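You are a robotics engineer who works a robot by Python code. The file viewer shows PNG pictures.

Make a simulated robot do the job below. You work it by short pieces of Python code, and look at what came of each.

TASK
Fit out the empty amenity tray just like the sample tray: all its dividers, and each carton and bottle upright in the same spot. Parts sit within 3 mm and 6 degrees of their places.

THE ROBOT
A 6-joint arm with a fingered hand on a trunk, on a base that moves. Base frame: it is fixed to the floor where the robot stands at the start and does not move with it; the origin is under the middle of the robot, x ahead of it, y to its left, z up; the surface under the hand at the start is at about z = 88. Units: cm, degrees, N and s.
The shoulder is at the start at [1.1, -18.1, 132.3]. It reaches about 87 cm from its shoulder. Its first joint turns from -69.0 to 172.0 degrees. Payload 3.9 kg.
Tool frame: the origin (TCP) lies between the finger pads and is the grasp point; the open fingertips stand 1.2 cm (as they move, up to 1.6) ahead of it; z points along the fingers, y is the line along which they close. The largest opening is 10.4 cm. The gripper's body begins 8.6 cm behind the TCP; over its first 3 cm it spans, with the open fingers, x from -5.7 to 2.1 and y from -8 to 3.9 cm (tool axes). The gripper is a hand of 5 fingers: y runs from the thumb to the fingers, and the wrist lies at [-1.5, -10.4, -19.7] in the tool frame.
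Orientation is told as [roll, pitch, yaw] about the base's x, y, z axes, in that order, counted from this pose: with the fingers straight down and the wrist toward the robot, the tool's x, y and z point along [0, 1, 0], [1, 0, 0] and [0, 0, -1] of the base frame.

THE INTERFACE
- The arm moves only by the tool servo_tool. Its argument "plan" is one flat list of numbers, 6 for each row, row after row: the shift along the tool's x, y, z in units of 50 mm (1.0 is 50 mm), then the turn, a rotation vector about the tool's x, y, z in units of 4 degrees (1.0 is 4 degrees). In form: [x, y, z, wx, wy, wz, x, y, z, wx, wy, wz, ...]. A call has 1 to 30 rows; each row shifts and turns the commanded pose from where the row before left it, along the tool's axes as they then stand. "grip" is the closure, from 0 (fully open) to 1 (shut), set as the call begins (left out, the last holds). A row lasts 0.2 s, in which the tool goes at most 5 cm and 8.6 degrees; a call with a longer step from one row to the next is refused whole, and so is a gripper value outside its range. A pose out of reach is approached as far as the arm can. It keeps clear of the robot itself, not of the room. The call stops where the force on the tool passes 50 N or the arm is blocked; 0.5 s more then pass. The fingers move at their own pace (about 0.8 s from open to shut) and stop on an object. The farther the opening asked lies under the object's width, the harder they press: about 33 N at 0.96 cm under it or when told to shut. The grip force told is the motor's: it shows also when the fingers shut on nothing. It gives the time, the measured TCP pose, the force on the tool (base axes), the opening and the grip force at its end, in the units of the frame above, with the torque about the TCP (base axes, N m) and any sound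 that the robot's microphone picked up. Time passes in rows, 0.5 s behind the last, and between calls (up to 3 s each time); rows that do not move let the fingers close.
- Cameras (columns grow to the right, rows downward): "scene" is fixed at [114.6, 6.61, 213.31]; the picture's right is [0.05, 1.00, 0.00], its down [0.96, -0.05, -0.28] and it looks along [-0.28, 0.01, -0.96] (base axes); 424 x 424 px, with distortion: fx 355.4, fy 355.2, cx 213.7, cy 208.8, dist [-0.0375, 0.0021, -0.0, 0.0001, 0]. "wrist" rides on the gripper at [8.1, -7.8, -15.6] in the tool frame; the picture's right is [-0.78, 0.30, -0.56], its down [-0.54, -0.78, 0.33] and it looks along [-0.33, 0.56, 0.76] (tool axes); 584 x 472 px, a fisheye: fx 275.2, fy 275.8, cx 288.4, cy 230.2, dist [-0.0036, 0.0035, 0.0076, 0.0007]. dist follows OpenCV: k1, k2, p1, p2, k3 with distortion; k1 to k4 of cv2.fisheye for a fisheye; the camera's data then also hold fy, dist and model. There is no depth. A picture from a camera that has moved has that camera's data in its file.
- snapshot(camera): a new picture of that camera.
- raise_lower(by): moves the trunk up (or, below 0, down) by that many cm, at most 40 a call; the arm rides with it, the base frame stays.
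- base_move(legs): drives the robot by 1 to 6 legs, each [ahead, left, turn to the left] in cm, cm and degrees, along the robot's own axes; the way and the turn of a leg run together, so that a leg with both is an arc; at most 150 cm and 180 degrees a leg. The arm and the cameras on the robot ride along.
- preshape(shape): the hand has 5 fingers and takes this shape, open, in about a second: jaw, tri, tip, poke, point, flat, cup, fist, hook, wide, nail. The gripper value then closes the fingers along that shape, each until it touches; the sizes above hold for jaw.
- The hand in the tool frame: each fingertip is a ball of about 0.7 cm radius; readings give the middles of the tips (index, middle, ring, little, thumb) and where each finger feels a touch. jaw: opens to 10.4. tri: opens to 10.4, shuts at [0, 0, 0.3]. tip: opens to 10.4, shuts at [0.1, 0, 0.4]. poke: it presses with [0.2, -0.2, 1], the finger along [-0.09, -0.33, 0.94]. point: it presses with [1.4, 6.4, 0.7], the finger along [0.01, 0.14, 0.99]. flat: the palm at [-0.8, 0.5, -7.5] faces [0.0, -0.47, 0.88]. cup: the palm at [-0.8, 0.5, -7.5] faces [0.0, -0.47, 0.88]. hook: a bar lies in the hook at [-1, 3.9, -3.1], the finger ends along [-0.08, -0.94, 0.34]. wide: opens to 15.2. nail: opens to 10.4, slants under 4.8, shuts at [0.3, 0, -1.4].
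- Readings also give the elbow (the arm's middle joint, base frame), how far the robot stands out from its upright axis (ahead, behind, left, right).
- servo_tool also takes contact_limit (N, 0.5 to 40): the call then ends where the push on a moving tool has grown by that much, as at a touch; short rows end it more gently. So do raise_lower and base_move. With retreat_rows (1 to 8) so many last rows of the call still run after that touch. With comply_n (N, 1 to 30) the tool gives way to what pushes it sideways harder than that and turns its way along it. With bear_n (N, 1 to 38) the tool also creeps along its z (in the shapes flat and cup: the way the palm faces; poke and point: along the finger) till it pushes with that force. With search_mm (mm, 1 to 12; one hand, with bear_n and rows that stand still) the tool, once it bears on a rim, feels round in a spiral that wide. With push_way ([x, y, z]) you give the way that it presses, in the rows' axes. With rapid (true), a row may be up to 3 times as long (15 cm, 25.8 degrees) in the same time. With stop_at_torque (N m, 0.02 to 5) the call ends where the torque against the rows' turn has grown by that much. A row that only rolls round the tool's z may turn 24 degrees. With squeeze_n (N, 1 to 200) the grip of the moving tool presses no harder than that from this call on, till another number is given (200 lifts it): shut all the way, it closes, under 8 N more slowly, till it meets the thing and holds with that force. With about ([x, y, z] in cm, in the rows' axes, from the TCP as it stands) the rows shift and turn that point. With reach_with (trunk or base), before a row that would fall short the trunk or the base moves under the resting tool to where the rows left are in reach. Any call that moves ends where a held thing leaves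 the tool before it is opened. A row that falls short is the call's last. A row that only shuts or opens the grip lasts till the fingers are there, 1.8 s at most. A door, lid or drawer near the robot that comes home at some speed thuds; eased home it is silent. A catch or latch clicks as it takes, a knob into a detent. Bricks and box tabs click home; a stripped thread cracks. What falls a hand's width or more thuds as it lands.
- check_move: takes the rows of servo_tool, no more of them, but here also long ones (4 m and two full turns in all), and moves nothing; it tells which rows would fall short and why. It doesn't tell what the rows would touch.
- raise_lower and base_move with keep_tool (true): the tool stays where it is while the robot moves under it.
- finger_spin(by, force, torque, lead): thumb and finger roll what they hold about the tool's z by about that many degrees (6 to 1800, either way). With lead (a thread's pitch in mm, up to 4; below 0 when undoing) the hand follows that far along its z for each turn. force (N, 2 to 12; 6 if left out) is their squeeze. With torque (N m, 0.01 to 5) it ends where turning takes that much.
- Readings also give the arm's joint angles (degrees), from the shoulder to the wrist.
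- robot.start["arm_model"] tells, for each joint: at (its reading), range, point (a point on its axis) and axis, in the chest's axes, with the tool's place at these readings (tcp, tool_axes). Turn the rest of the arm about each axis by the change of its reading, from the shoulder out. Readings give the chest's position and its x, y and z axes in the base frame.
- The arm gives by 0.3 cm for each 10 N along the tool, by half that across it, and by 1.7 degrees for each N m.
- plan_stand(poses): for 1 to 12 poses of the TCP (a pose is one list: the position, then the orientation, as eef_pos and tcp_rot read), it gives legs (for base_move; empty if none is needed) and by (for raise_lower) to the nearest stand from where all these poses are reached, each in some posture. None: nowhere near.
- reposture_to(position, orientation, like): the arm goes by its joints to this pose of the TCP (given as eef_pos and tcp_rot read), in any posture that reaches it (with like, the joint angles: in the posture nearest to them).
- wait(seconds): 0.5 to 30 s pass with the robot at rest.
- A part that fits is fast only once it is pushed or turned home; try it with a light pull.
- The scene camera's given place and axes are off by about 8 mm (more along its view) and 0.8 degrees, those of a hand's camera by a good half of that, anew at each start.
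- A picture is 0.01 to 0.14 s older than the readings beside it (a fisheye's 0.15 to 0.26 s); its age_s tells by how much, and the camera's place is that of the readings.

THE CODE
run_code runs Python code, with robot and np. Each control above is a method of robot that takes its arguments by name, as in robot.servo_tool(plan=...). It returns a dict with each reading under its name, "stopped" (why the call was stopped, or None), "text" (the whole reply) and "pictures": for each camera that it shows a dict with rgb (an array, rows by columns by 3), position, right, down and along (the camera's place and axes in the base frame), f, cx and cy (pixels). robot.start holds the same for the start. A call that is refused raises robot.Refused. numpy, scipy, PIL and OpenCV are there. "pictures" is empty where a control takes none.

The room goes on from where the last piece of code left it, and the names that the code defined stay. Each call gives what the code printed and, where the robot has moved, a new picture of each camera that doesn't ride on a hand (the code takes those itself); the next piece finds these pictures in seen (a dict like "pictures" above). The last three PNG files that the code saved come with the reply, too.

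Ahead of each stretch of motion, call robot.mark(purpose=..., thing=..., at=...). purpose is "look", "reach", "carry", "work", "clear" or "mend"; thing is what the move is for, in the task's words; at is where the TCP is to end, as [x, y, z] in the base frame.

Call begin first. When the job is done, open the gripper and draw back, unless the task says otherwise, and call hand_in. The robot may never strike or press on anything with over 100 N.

Request:
begin()

```text
The code runs in /workdir/runs/start0.
clock: 0.0
eef_pos: [47.13, -33.81, 106.68]
tcp_rot: [0.1, 0.0, 0.1]
contact_force: [0.5, -0.1, -1.0]
moment: [0.01, -0.02, 0.04]
finger_gap: 10.34
grasp_force: 0.1
shape: jaw
fingertips: [[0.59, 5.78, 0.31], [-1.09, 5.86, 0.4], [-2.8, 5.92, 0.07], [-4.29, 5.66, -1.92], [0.05, -5.9, 0.17]]
joint angles: [-35.7, 121.3, 0.0, 121.6, 34.2, -26.7, 91.1]
elbow: [13.84, -46.35, 144.43]
trunk travel left (down, up): [-42.5, 3.2]
robot x, y, heading: [-0.07, -0.23, 0.2]
stands out: [54.7, 28.4, 28.4, 54.9]
chest position: [-2.85, -0.47, 132.19]
chest axes: [[1.0, 0.0, -0.0041], [0.0, 1.0, 0.0036], [0.0041, -0.0036, 1.0]]
at 0 s; pictures: scene
```

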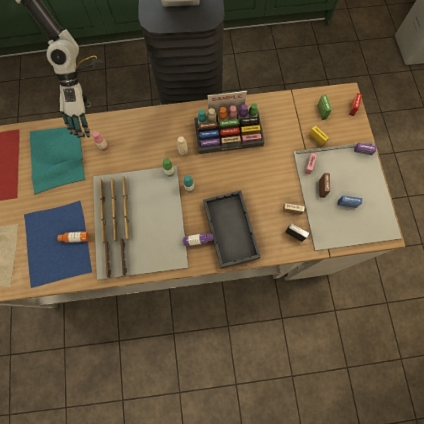

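```python
import cv2, json
from PIL import Image
print(robot.start.keys())
print({k:v for k,v in robot.start.items() if k not in('pictures','text')})
s=robot.snapshot(camera='scene'); print(s.keys()); print(s['text'])
p=s['pictures']['scene']; print({k:v for k,v in p.items() if k!='rgb'})
w=robot.snapshot(camera='wrist'); pw=w['pictures']['wrist']; print({k:v for k,v in pw.items() if k!='rgb'})
Image.fromarray(p['rgb']).crop((0,50,424,320)).resize((1696,1080),Image.LANCZOS).save('a.png')
Image.fromarray(pw['rgb']).resize((1168,944),Image.LANCZOS).save('b.png')
```

```text
dict_keys(['stopped', 'text', 'clock', 'eef_pos', 'tcp_rot', 'contact_force', 'moment', 'finger_gap', 'grasp_force', 'shape', 'fingertips', 'joint angles', 'elbow', 'trunk travel left (down, up)', 'robot x, y, heading', 'stands out', 'chest position', 'chest axes', 'pictures', 'arm_model'])
{'stopped': None, 'clock': 0.0, 'eef_pos': [47.13, -33.81, 106.68], 'tcp_rot': [0.1, 0.0, 0.1], 'contact_force': [0.5, -0.1, -1.0], 'moment': [0.01, -0.02, 0.04], 'finger_gap': 10.34, 'grasp_force': 0.1, 'shape': 'jaw', 'fingertips': [[0.59, 5.78, 0.31], [-1.09, 5.86, 0.4], [-2.8, 5.92, 0.07], [-4.29, 5.66, -1.92], [0.05, -5.9, 0.17]], 'joint angles': [-35.7, 121.3, 0.0, 121.6, 34.2, -26.7, 91.1], 'elbow': [13.84, -46.35, 144.43], 'trunk travel left (down, up)': [-42.5, 3.2], 'robot x, y, heading': [-0.07, -0.23, 0.2], 'stands out': [54.7, 28.4, 28.4, 54.9], 'chest position': [-2.85, -0.47, 132.19], 'chest axes': [[1.0, 0.0, -0.0041], [0.0, 1.0, 0.0036], [0.0041, -0.0036, 1.0]], 'arm_model': {'at': [-35.72, 121.27, 0.0, 121.58, 34.18, -26.67, 91.05], 'range': [[-66.0, 170.0], [-23.0, 147.0], [0.0, 0.0], [2.0, 144.0], [-164.0, 164.0], [-115.0, 115.0], [-172.0, 172.0]], 'point': [[3.92, -10.69, 0.15], [3.92, -17.66, 0.17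], [6.92, -26.13, 4.39], [16.36, -45.9, 12.48], [23.58, -43.76, 5.67], [39.49, -34.45, -5.42], [42.81, -34.47, -9.8]], 'axis': [[0.0, -1.0, 0.0036], [-0.8123, 0.0021, 0.5833], [0.0, 0.0, 0.0], [0.4986, 0.5215, 0.6924], [0.5334, 0.4451, -0.7193], [0.7963, 0.0224, 0.6044], [0.6047, -0.0041, -0.7965]], 'slides': [False, False, False, False, False, False, False], 'tcp': [50.0, -33.05, -25.11], 'tool_axes': [[-0.0007, 1.0, -0.0057], [1.0, 0.0007, 0.0036], [0.0036, -0.0057, -1.0]]}}
dict_keys(['stopped', 'text', 'taken', 'pictures'])
taken
{'position': array([114.6 ,   6.61, 213.31]), 'right': array([0.0502, 0.9987, 0.    ]), 'down': array([ 0.959 , -0.0482, -0.2793]), 'along': array([-0.2789,  0.014 , -0.9602]), 'f': 355.4, 'cx': 213.7, 'cy': 208.8, 'fy': 355.2, 'dist': array([-0.0375,  0.0021, -0.    ,  0.0001,  0.    ]), 'model': 'radial', 'age_s': 0.076}
{'position': array([ 39.2 , -25.63, 122.05]), 'right': array([ 0.2956, -0.7772,  0.5554]), 'down': array([-0.7779, -0.5333, -0.3323]), 'along': array([ 0.5545, -0.3339, -0.7623]), 'f': 275.2, 'cx': 288.4, 'cy': 230.2, 'fy': 275.8, 'dist': array([-0.0036,  0.0035,  0.0076,  0.0007]), 'model': 'fisheye', 'age_s': 0.252}
at 0 s; pictures: a.png, b.png
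```

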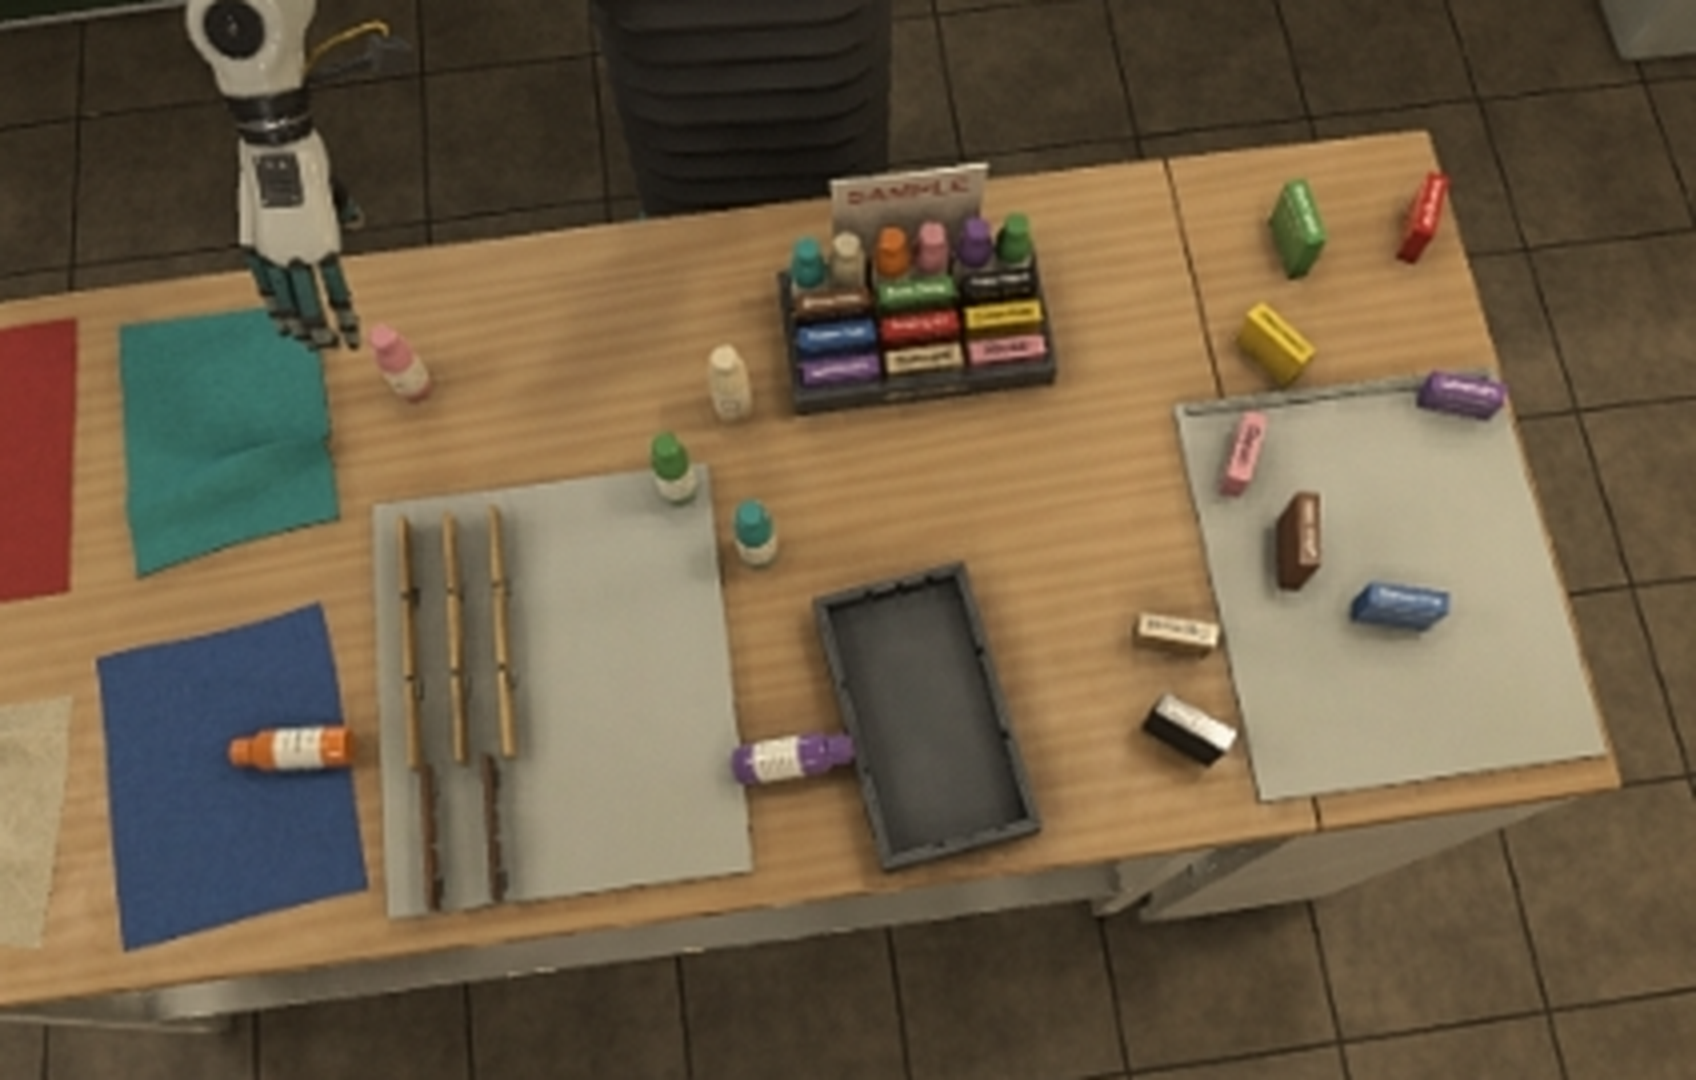

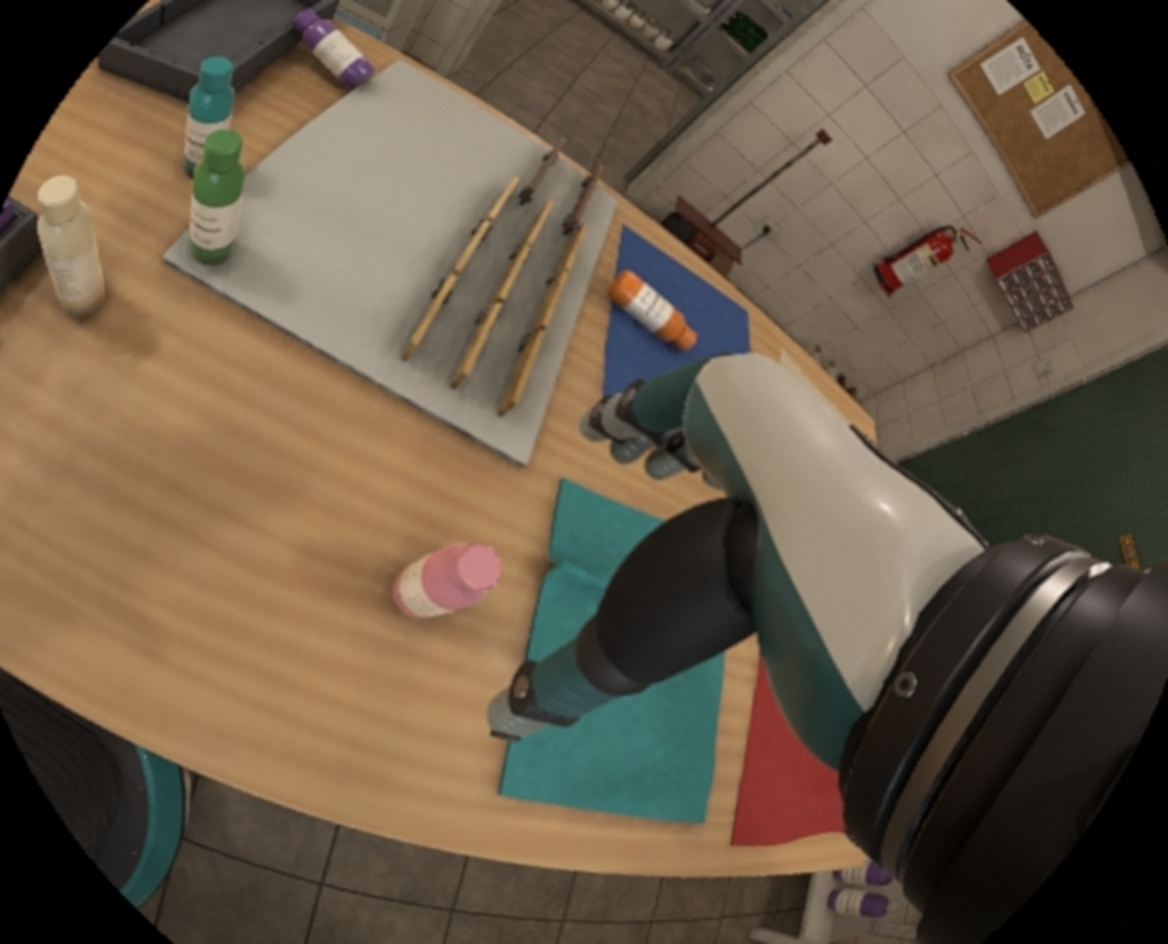

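```python
from scipy.spatial.transform import Rotation as Rot
from PIL import ImageDraw
np.set_printoptions(precision=2,suppress=True,linewidth=160)
def snap(cam,n=6):
    ims=[]
    for i in range(n):
        p=robot.snapshot(camera=cam)['pictures'][cam]; ims.append(p['rgb'].astype(float))
    p=dict(p); p['rgb']=np.clip(np.mean(ims,0),0,255); return p
def camR(p):
    R=np.array([p['right'],p['down'],p['along']]).T
    u,s,vt=np.linalg.svd(R); return u@vt
def K(p): return np.array([[p['f'],0,p['cx']],[0,p['fy'],p['cy']],[0,0,1.]])
def proj(p,X):
    X=np.atleast_2d(np.array(X,float)); c=(X-p['position'])@camR(p)
    d=p['dist']
    if p['model']=='fisheye':
        r=np.hypot(c[:,0],c[:,1]); th=np.arctan2(r,c[:,2])
        td=th*(1+d[0]*th**2+d[1]*th**4+d[2]*th**6+d[3]*th**8)
        s=td/np.maximum(r,1e-9); x=c[:,0]*s;y=c[:,1]*s
    else:
        a=c[:,0]/c[:,2];b=c[:,1]/c[:,2];r2=a*a+b*b;k=1+d[0]*r2+d[1]*r2*r2+d[4]*r2**3
        x=a*k+2*d[2]*a*b+d[3]*(r2+2*a*a);y=b*k+d[2]*(r2+2*b*b)+2*d[3]*a*b
    return np.c_[p['f']*x+p['cx'],p['fy']*y+p['cy']]
def ray(p,uv):
    uv=np.atleast_2d(np.array(uv,float)); d=p['dist']
    x=(uv[:,0]-p['cx'])/p['f'];y=(uv[:,1]-p['cy'])/p['fy']
    if p['model']=='fisheye':
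        td=np.hypot(x,y);th=td.copy()
        for i in range(20): th=td/(1+d[0]*th**2+d[1]*th**4+d[2]*th**6+d[3]*th**8)
        s=np.sin(th)/np.maximum(td,1e-9); c=np.c_[x*s,y*s,np.cos(th)]
    else:
        n=cv2.undistortPoints(uv.reshape(-1,1,2),K(p),d).reshape(-1,2); c=np.c_[n,np.ones(len(n))]; c/=np.linalg.norm(c,axis=1)[:,None]
    return c@camR(p).T
def bp(p,uv,z):
    r=ray(p,uv); t=(z-p['position'][2])/r[:,2]; return p['position']+r*t[:,None]
def crop(p,box,sc,name,gamma=1.0,grid=None,pts=None):
    x0,y0,x1,y1=box
    im=(255*(p['rgb']/255.)**gamma).astype(np.float32)
    M=np.array([[sc,0,-x0*sc],[0,sc,-y0*sc]],float)  # out = (uv - box0)*sc
    o=cv2.warpAffine(im,M,(int((x1-x0)*sc),int((y1-y0)*sc)),flags=cv2.INTER_CUBIC)
    I=Image.fromarray(np.clip(o,0,255).astype(np.uint8)); D=ImageDraw.Draw(I)
    if grid:
        for u in range(int(np.ceil(x0/grid))*grid,x1,grid): D.line([((u-x0)*sc,0),((u-x0)*sc,8)],fill='yellow'); D.text(((u-x0)*sc+2,8),str(u),fill='yellow')
        for v in range(int(np.ceil(y0/grid))*grid,y1,grid): D.line([(0,(v-y0)*sc),(8,(v-y0)*sc)],fill='yellow'); D.text((10,(v-y0)*sc-5),str(v),fill='yellow')
    if pts is not None:
        for u,v in pts:
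            a,b=(u-x0)*sc,(v-y0)*sc; D.ellipse([a-2,b-2,a+2,b+2],fill='cyan')
    if name: I.save(name)
    return I
S0=snap('scene',16); W0=snap('wrist',8)
crop(S0,(185,82,275,162),14,'a.png',0.7,10)
crop(S0,(180,180,280,280),11,'b.png',0.6,10)
crop(W0,(180,50,330,220),7,'c.png',0.9,10)
```

```text
at 0 s; pictures: a.png, b.png, c.png
```

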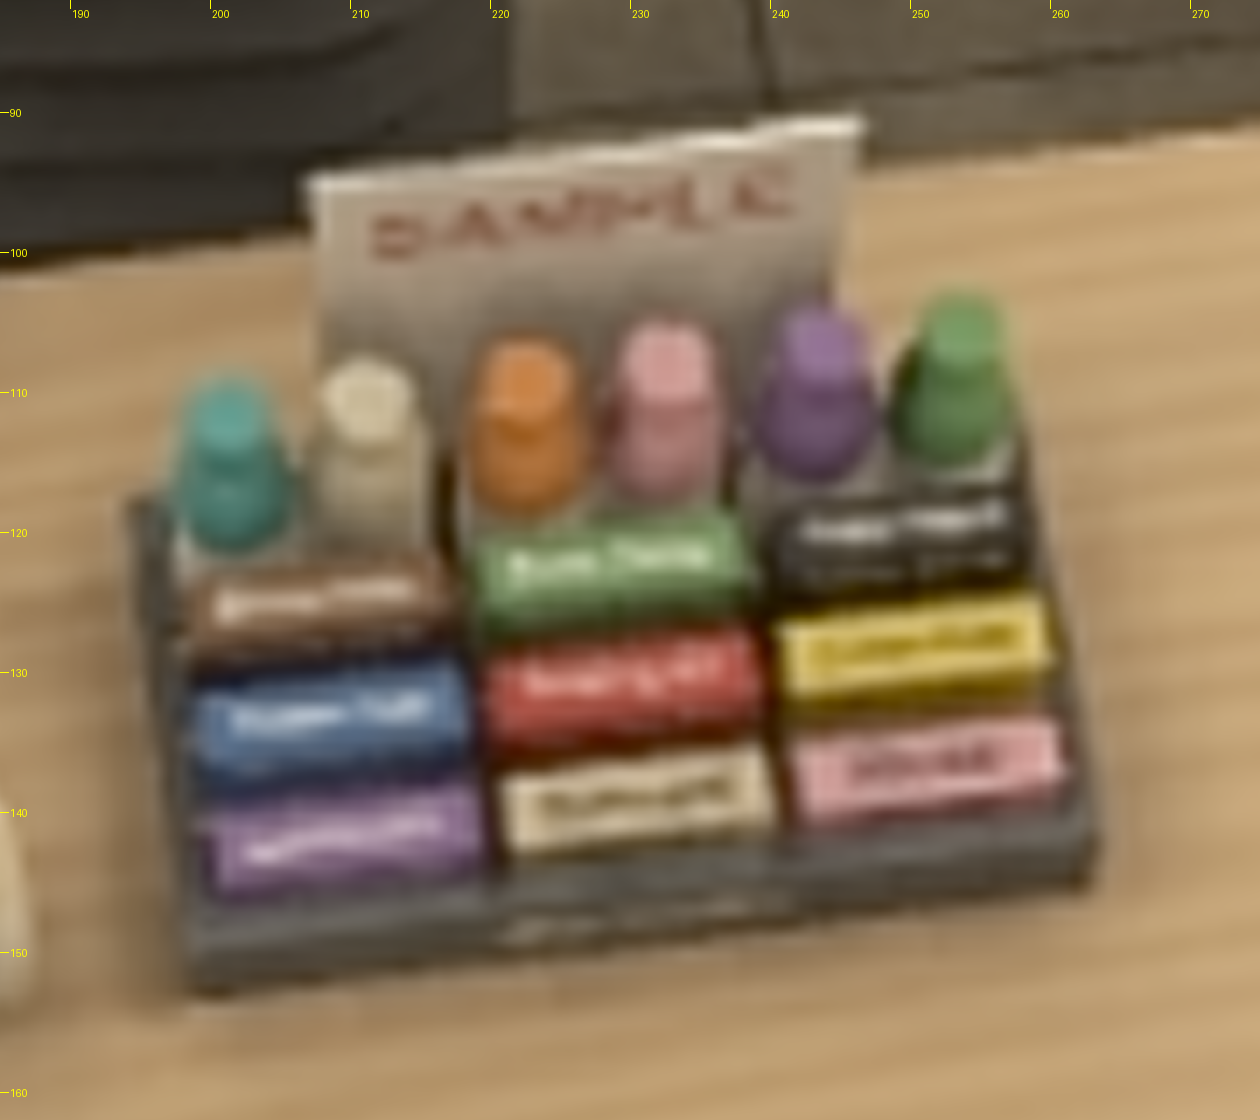

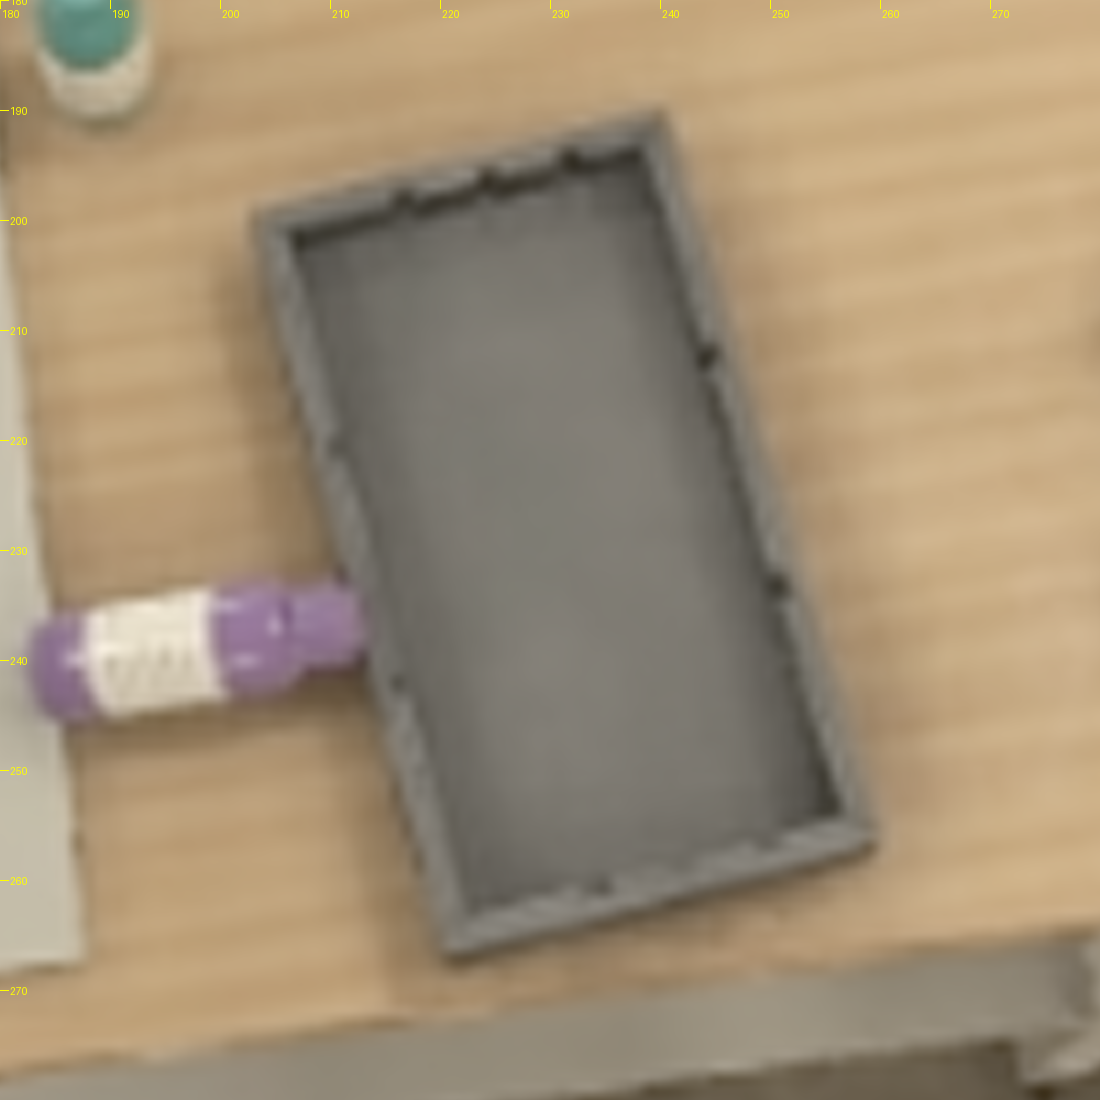

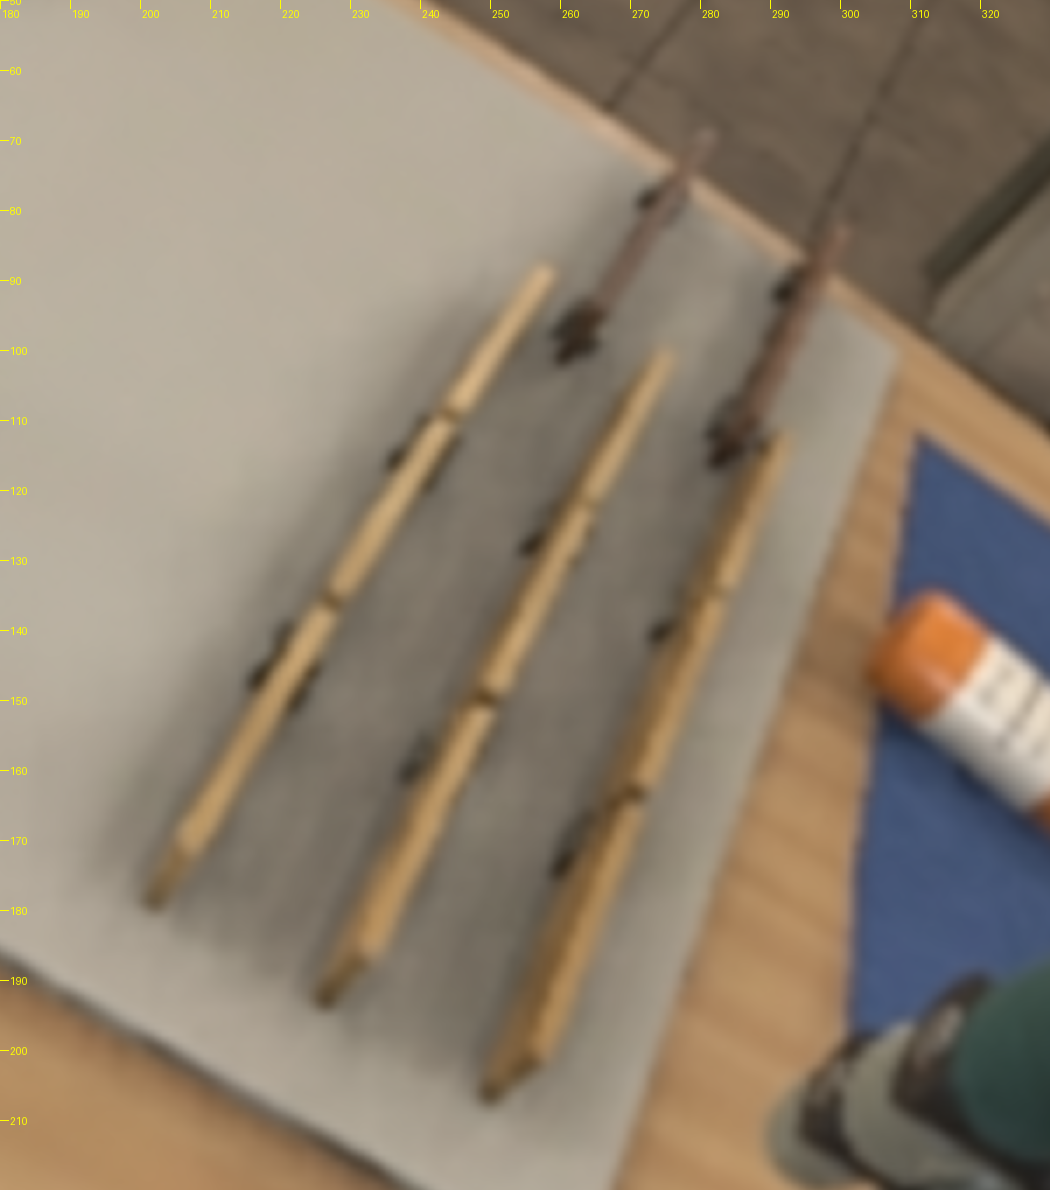

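```python
print('tray top corners',bp(S0,[(202.7,199.2),(240,190),(259.8,256),(220.7,266.8)],91))
print('sample',bp(S0,[(194,117.5),(198,149),(263.5,142)],91))
print('div',bp(S0,[(100.5,179.5),(104,242),(112,178),(115.3,240),(123.5,176.5),(127.5,239),(106,241),(108,277),(122,239),(124,275)],91))
print('divW',bp(W0,[(206.5,170.5),(258,88),(232,186),(275.5,100),(256,200.5),(292,112)],91))
for n,uv in dict(green=(324,103),red=(358,100),yellow=(320,133),purple=(366,147),pink=(312,162),brown=(327,183),blue=(352,200),cream=(294,207),black=(300,231)).items(): print(n,bp(S0,uv,94))
for n,uv in dict(pink=(96,134),cream=(181,139),green=(166,161),teal=(188,179)).items(): print(n,bp(S0,uv,97))
print(bp(S0,[(58,238),(88,236),(183,241),(213,236)],89.6))
print('table',bp(S0,[(0,125),(356,83),(404,246),(0,300)],88))
crop(S0,(270,80,410,260),7,'a.png',0.8,10)
crop(S0,(45,120,215,290),7,'b.png',0.8,10)
crop(W0,(0,0,200,170),6,'c.png',0.7,10)
```

```text
tray top corners [[75.26  4.61 91.  ]
 [72.43 18.32 91.  ]
 [96.84 23.45 91.  ]
 [99.86  9.75 91.  ]]
sample [[41.78  2.61 91.  ]
 [55.29  3.66 91.  ]
 [53.61 28.62 91.  ]]
div [[ 65.73 -32.73  91.  ]
 [ 89.24 -30.59  91.  ]
 [ 65.36 -28.49  91.  ]
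 [ 88.72 -26.63  91.  ]
 [ 64.99 -24.24  91.  ]
 [ 88.57 -22.35  91.  ]
 [ 88.92 -29.9   91.  ]
 [101.46 -28.82  91.  ]
 [ 88.48 -24.28  91.  ]
 [101.04 -23.35  91.  ]]
divW [[ 62.26 -24.56  91.  ]
 [ 85.8  -22.49  91.  ]
 [ 62.56 -28.77  91.  ]
 [ 86.1  -26.72  91.  ]
 [ 62.87 -32.83  91.  ]
 [ 86.31 -30.83  91.  ]]
green [[39.61 52.97 94.  ]]
red [[38.83 66.46 94.  ]]
yellow [[52.38 49.62 94.  ]]
purple [[58.9  66.04 94.  ]]
pink [[63.97 45.06 94.  ]]
brown [[72.35 49.41 94.  ]]
blue [[79.16 57.43 94.  ]]
cream [[80.7  36.52 94.  ]]
black [[89.38 37.61 94.  ]]
pink [[ 50.21 -33.21  97.  ]]
cream [[53.91 -2.2  97.  ]]
green [[62.29 -7.73 97.  ]]
teal [[69.52 -0.12 97.  ]]
[[ 86.72 -47.6   89.6 ]
 [ 86.5  -36.83  89.6 ]
 [ 89.96  -3.02  89.6 ]
 [ 88.69   7.66  89.6 ]]
table [[ 38.92 -75.42  88.  ]
 [ 26.92  70.04  88.  ]
 [ 95.59  76.2   88.  ]
 [107.41 -67.27  88.  ]]
at 0 s; pictures: a.png, b.png, c.png
```

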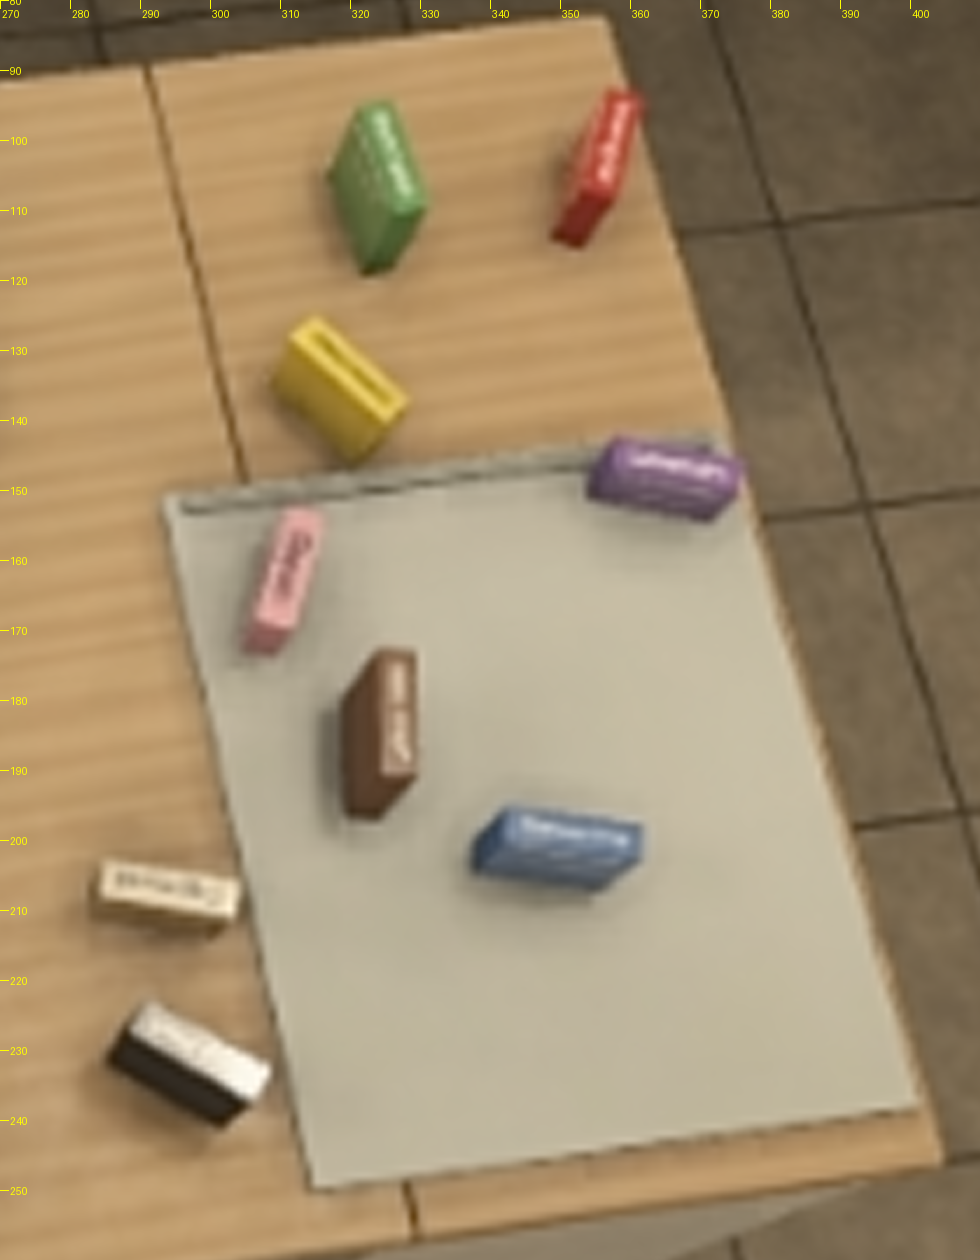

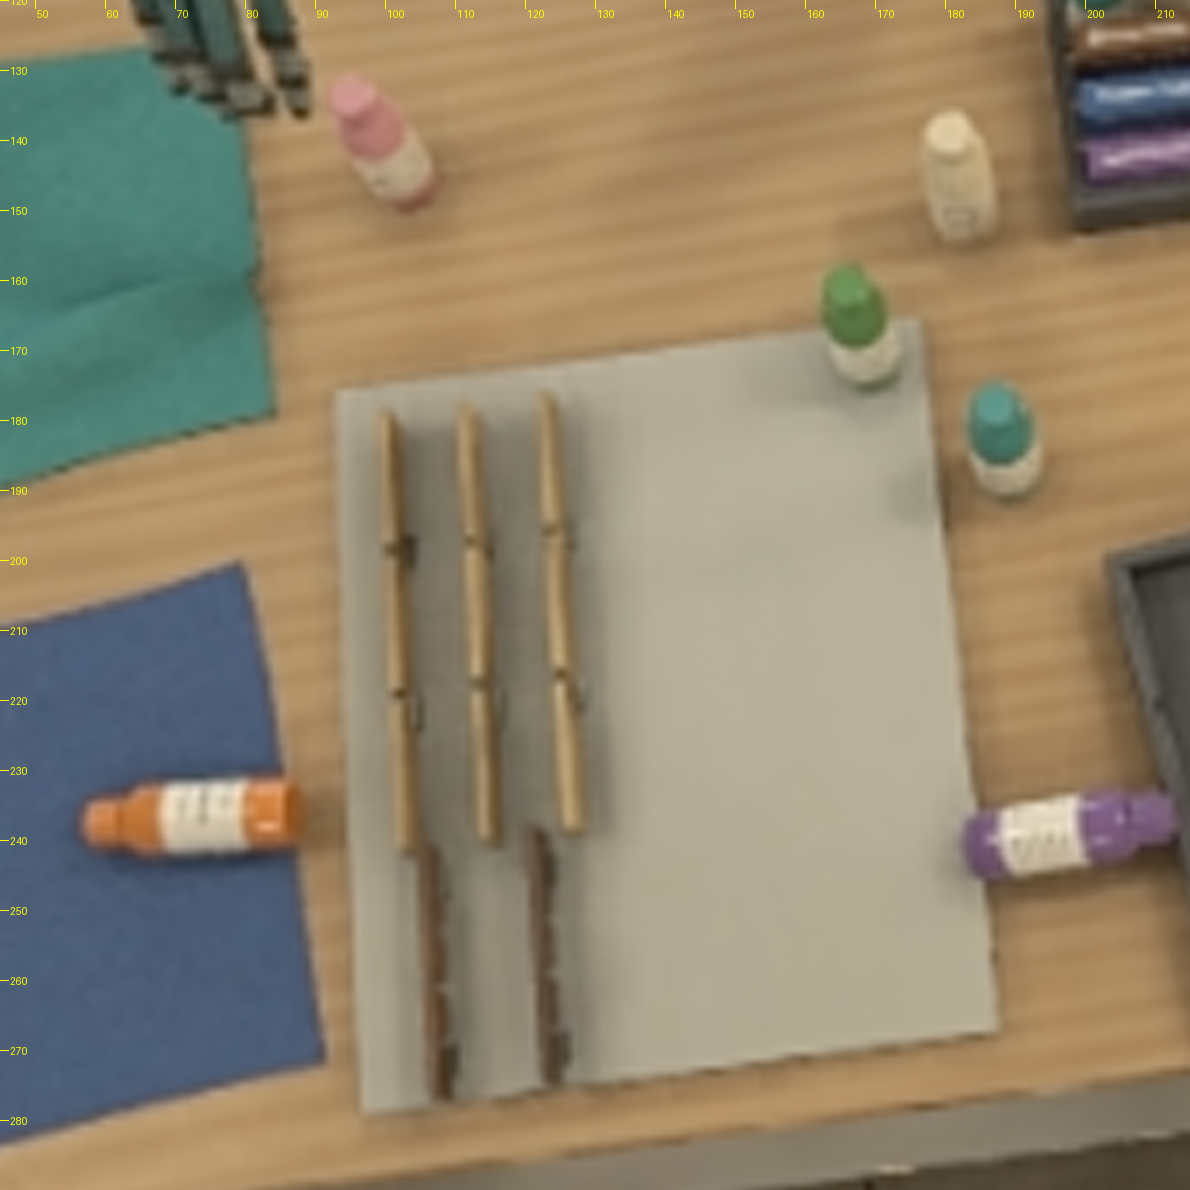

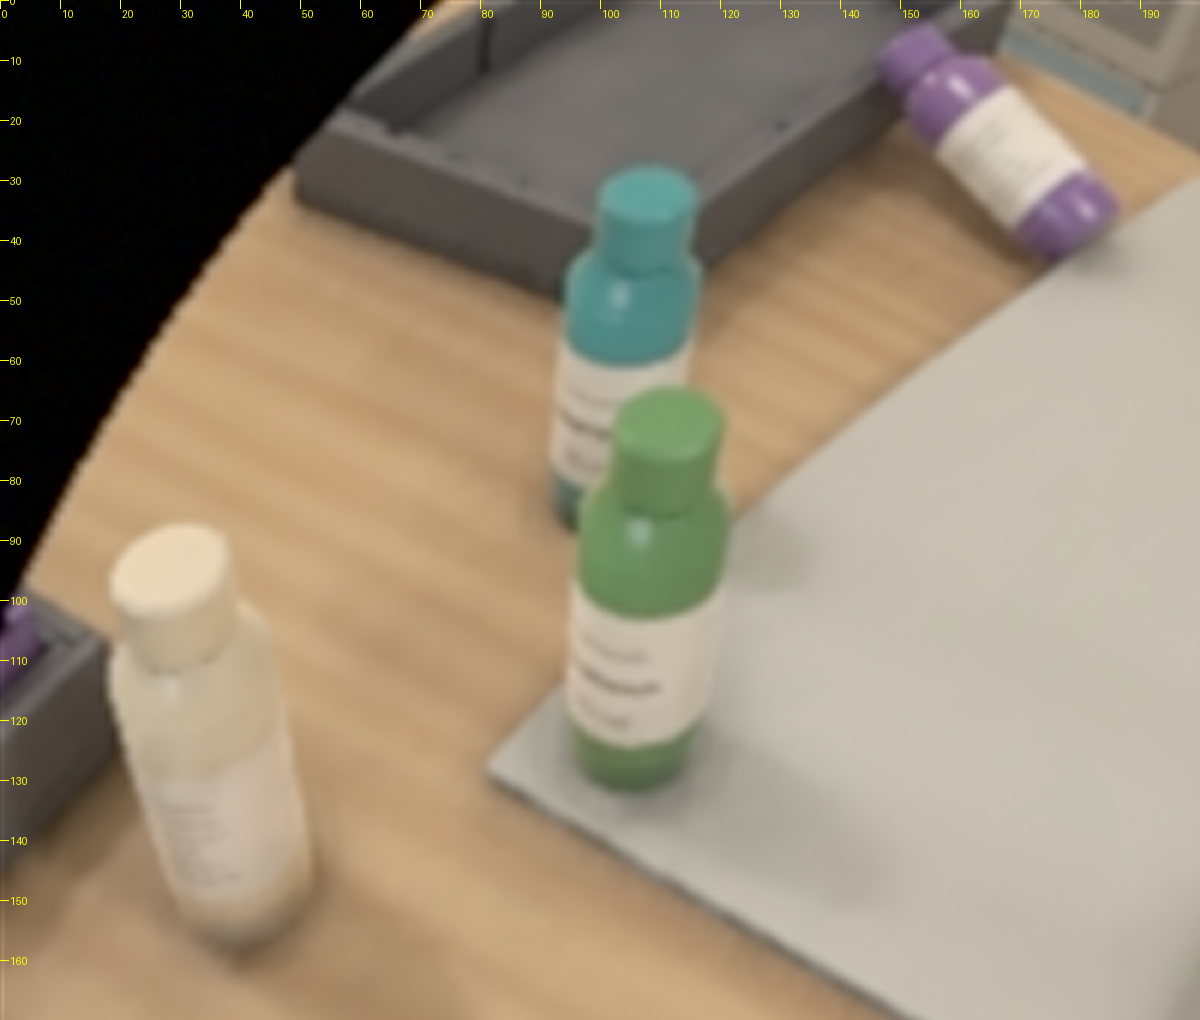

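```python
R0=np.array([[0,1,0],[1,0,0],[0,0,-1.]]).T
def rpy2R(r): return Rot.from_euler('xyz',r,degrees=True).as_matrix()@R0
def R2rpy(R): return Rot.from_matrix(R@R0.T).as_euler('xyz',degrees=True)
for poses in ([[80,12,93,0,0,0]],[[86,12,93,0,0,0]],[[95,16,93,0,0,0]],[[86,14,93,0,0,-78]],[[86,14,93,0,0,102]],[[95,-25,93,0,0,-85]],[[95,-25,93,0,0,95]],[[39,66,93,0,0,0]],[[100,-25,93,0,0,180]]):
    try:
        r=robot.plan_stand(poses=poses); print(poses,r['text'])
    except Exception as e: print(poses,'ERR',e)
print('floor pts',bp(S0,[(405,64),(423,60),(397,35),(0,55),(335,20),(0,423),(423,423),(423,250),(275,279),(285,280),(380,252)],0))
crop(S0,(0,0,424,424),3,'a.png',0.55,20)
crop(W0,(0,0,584,472),2.4,'b.png',0.6,20)
```

```text
[[80, 12, 93, 0, 0, 0]] legs: [[0.0, 7.5, 0.0], [0.0, 0.0, 60.0]]
by: -20.0
[[86, 12, 93, 0, 0, 0]] legs: [[0.0, 7.5, 0.0], [0.0, 0.0, 60.0]]
by: -30.0
[[95, 16, 93, 0, 0, 0]] legs: None
by: None
[[86, 14, 93, 0, 0, -78]] legs: None
by: None
[[86, 14, 93, 0, 0, 102]] legs: None
by: None
[[95, -25, 93, 0, 0, -85]] legs: None
by: None
[[95, -25, 93, 0, 0, 95]] legs: None
by: None
[[39, 66, 93, 0, 0, 0]] legs: [[-15.0, 45.0, 0.0], [0.0, 0.0, 30.0]]
by: 0.0
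[[100, -25, 93, 0, 0, 180]] legs: None
by: None
floor pts [[ -49.4   153.36    0.  ]
 [ -52.46  167.57   -0.  ]
 [ -75.31  152.92    0.  ]
 [ -72.49 -140.77    0.  ]
 [ -90.68  108.34    0.  ]
 [ 168.2  -112.63    0.  ]
 [ 179.67  117.37    0.  ]
 [  85.34  136.46    0.  ]
 [  97.75   43.82    0.  ]
 [  98.65   49.69    0.  ]
 [  85.09  109.46    0.  ]]
at 0 s; pictures: scene, a.png, b.png
```

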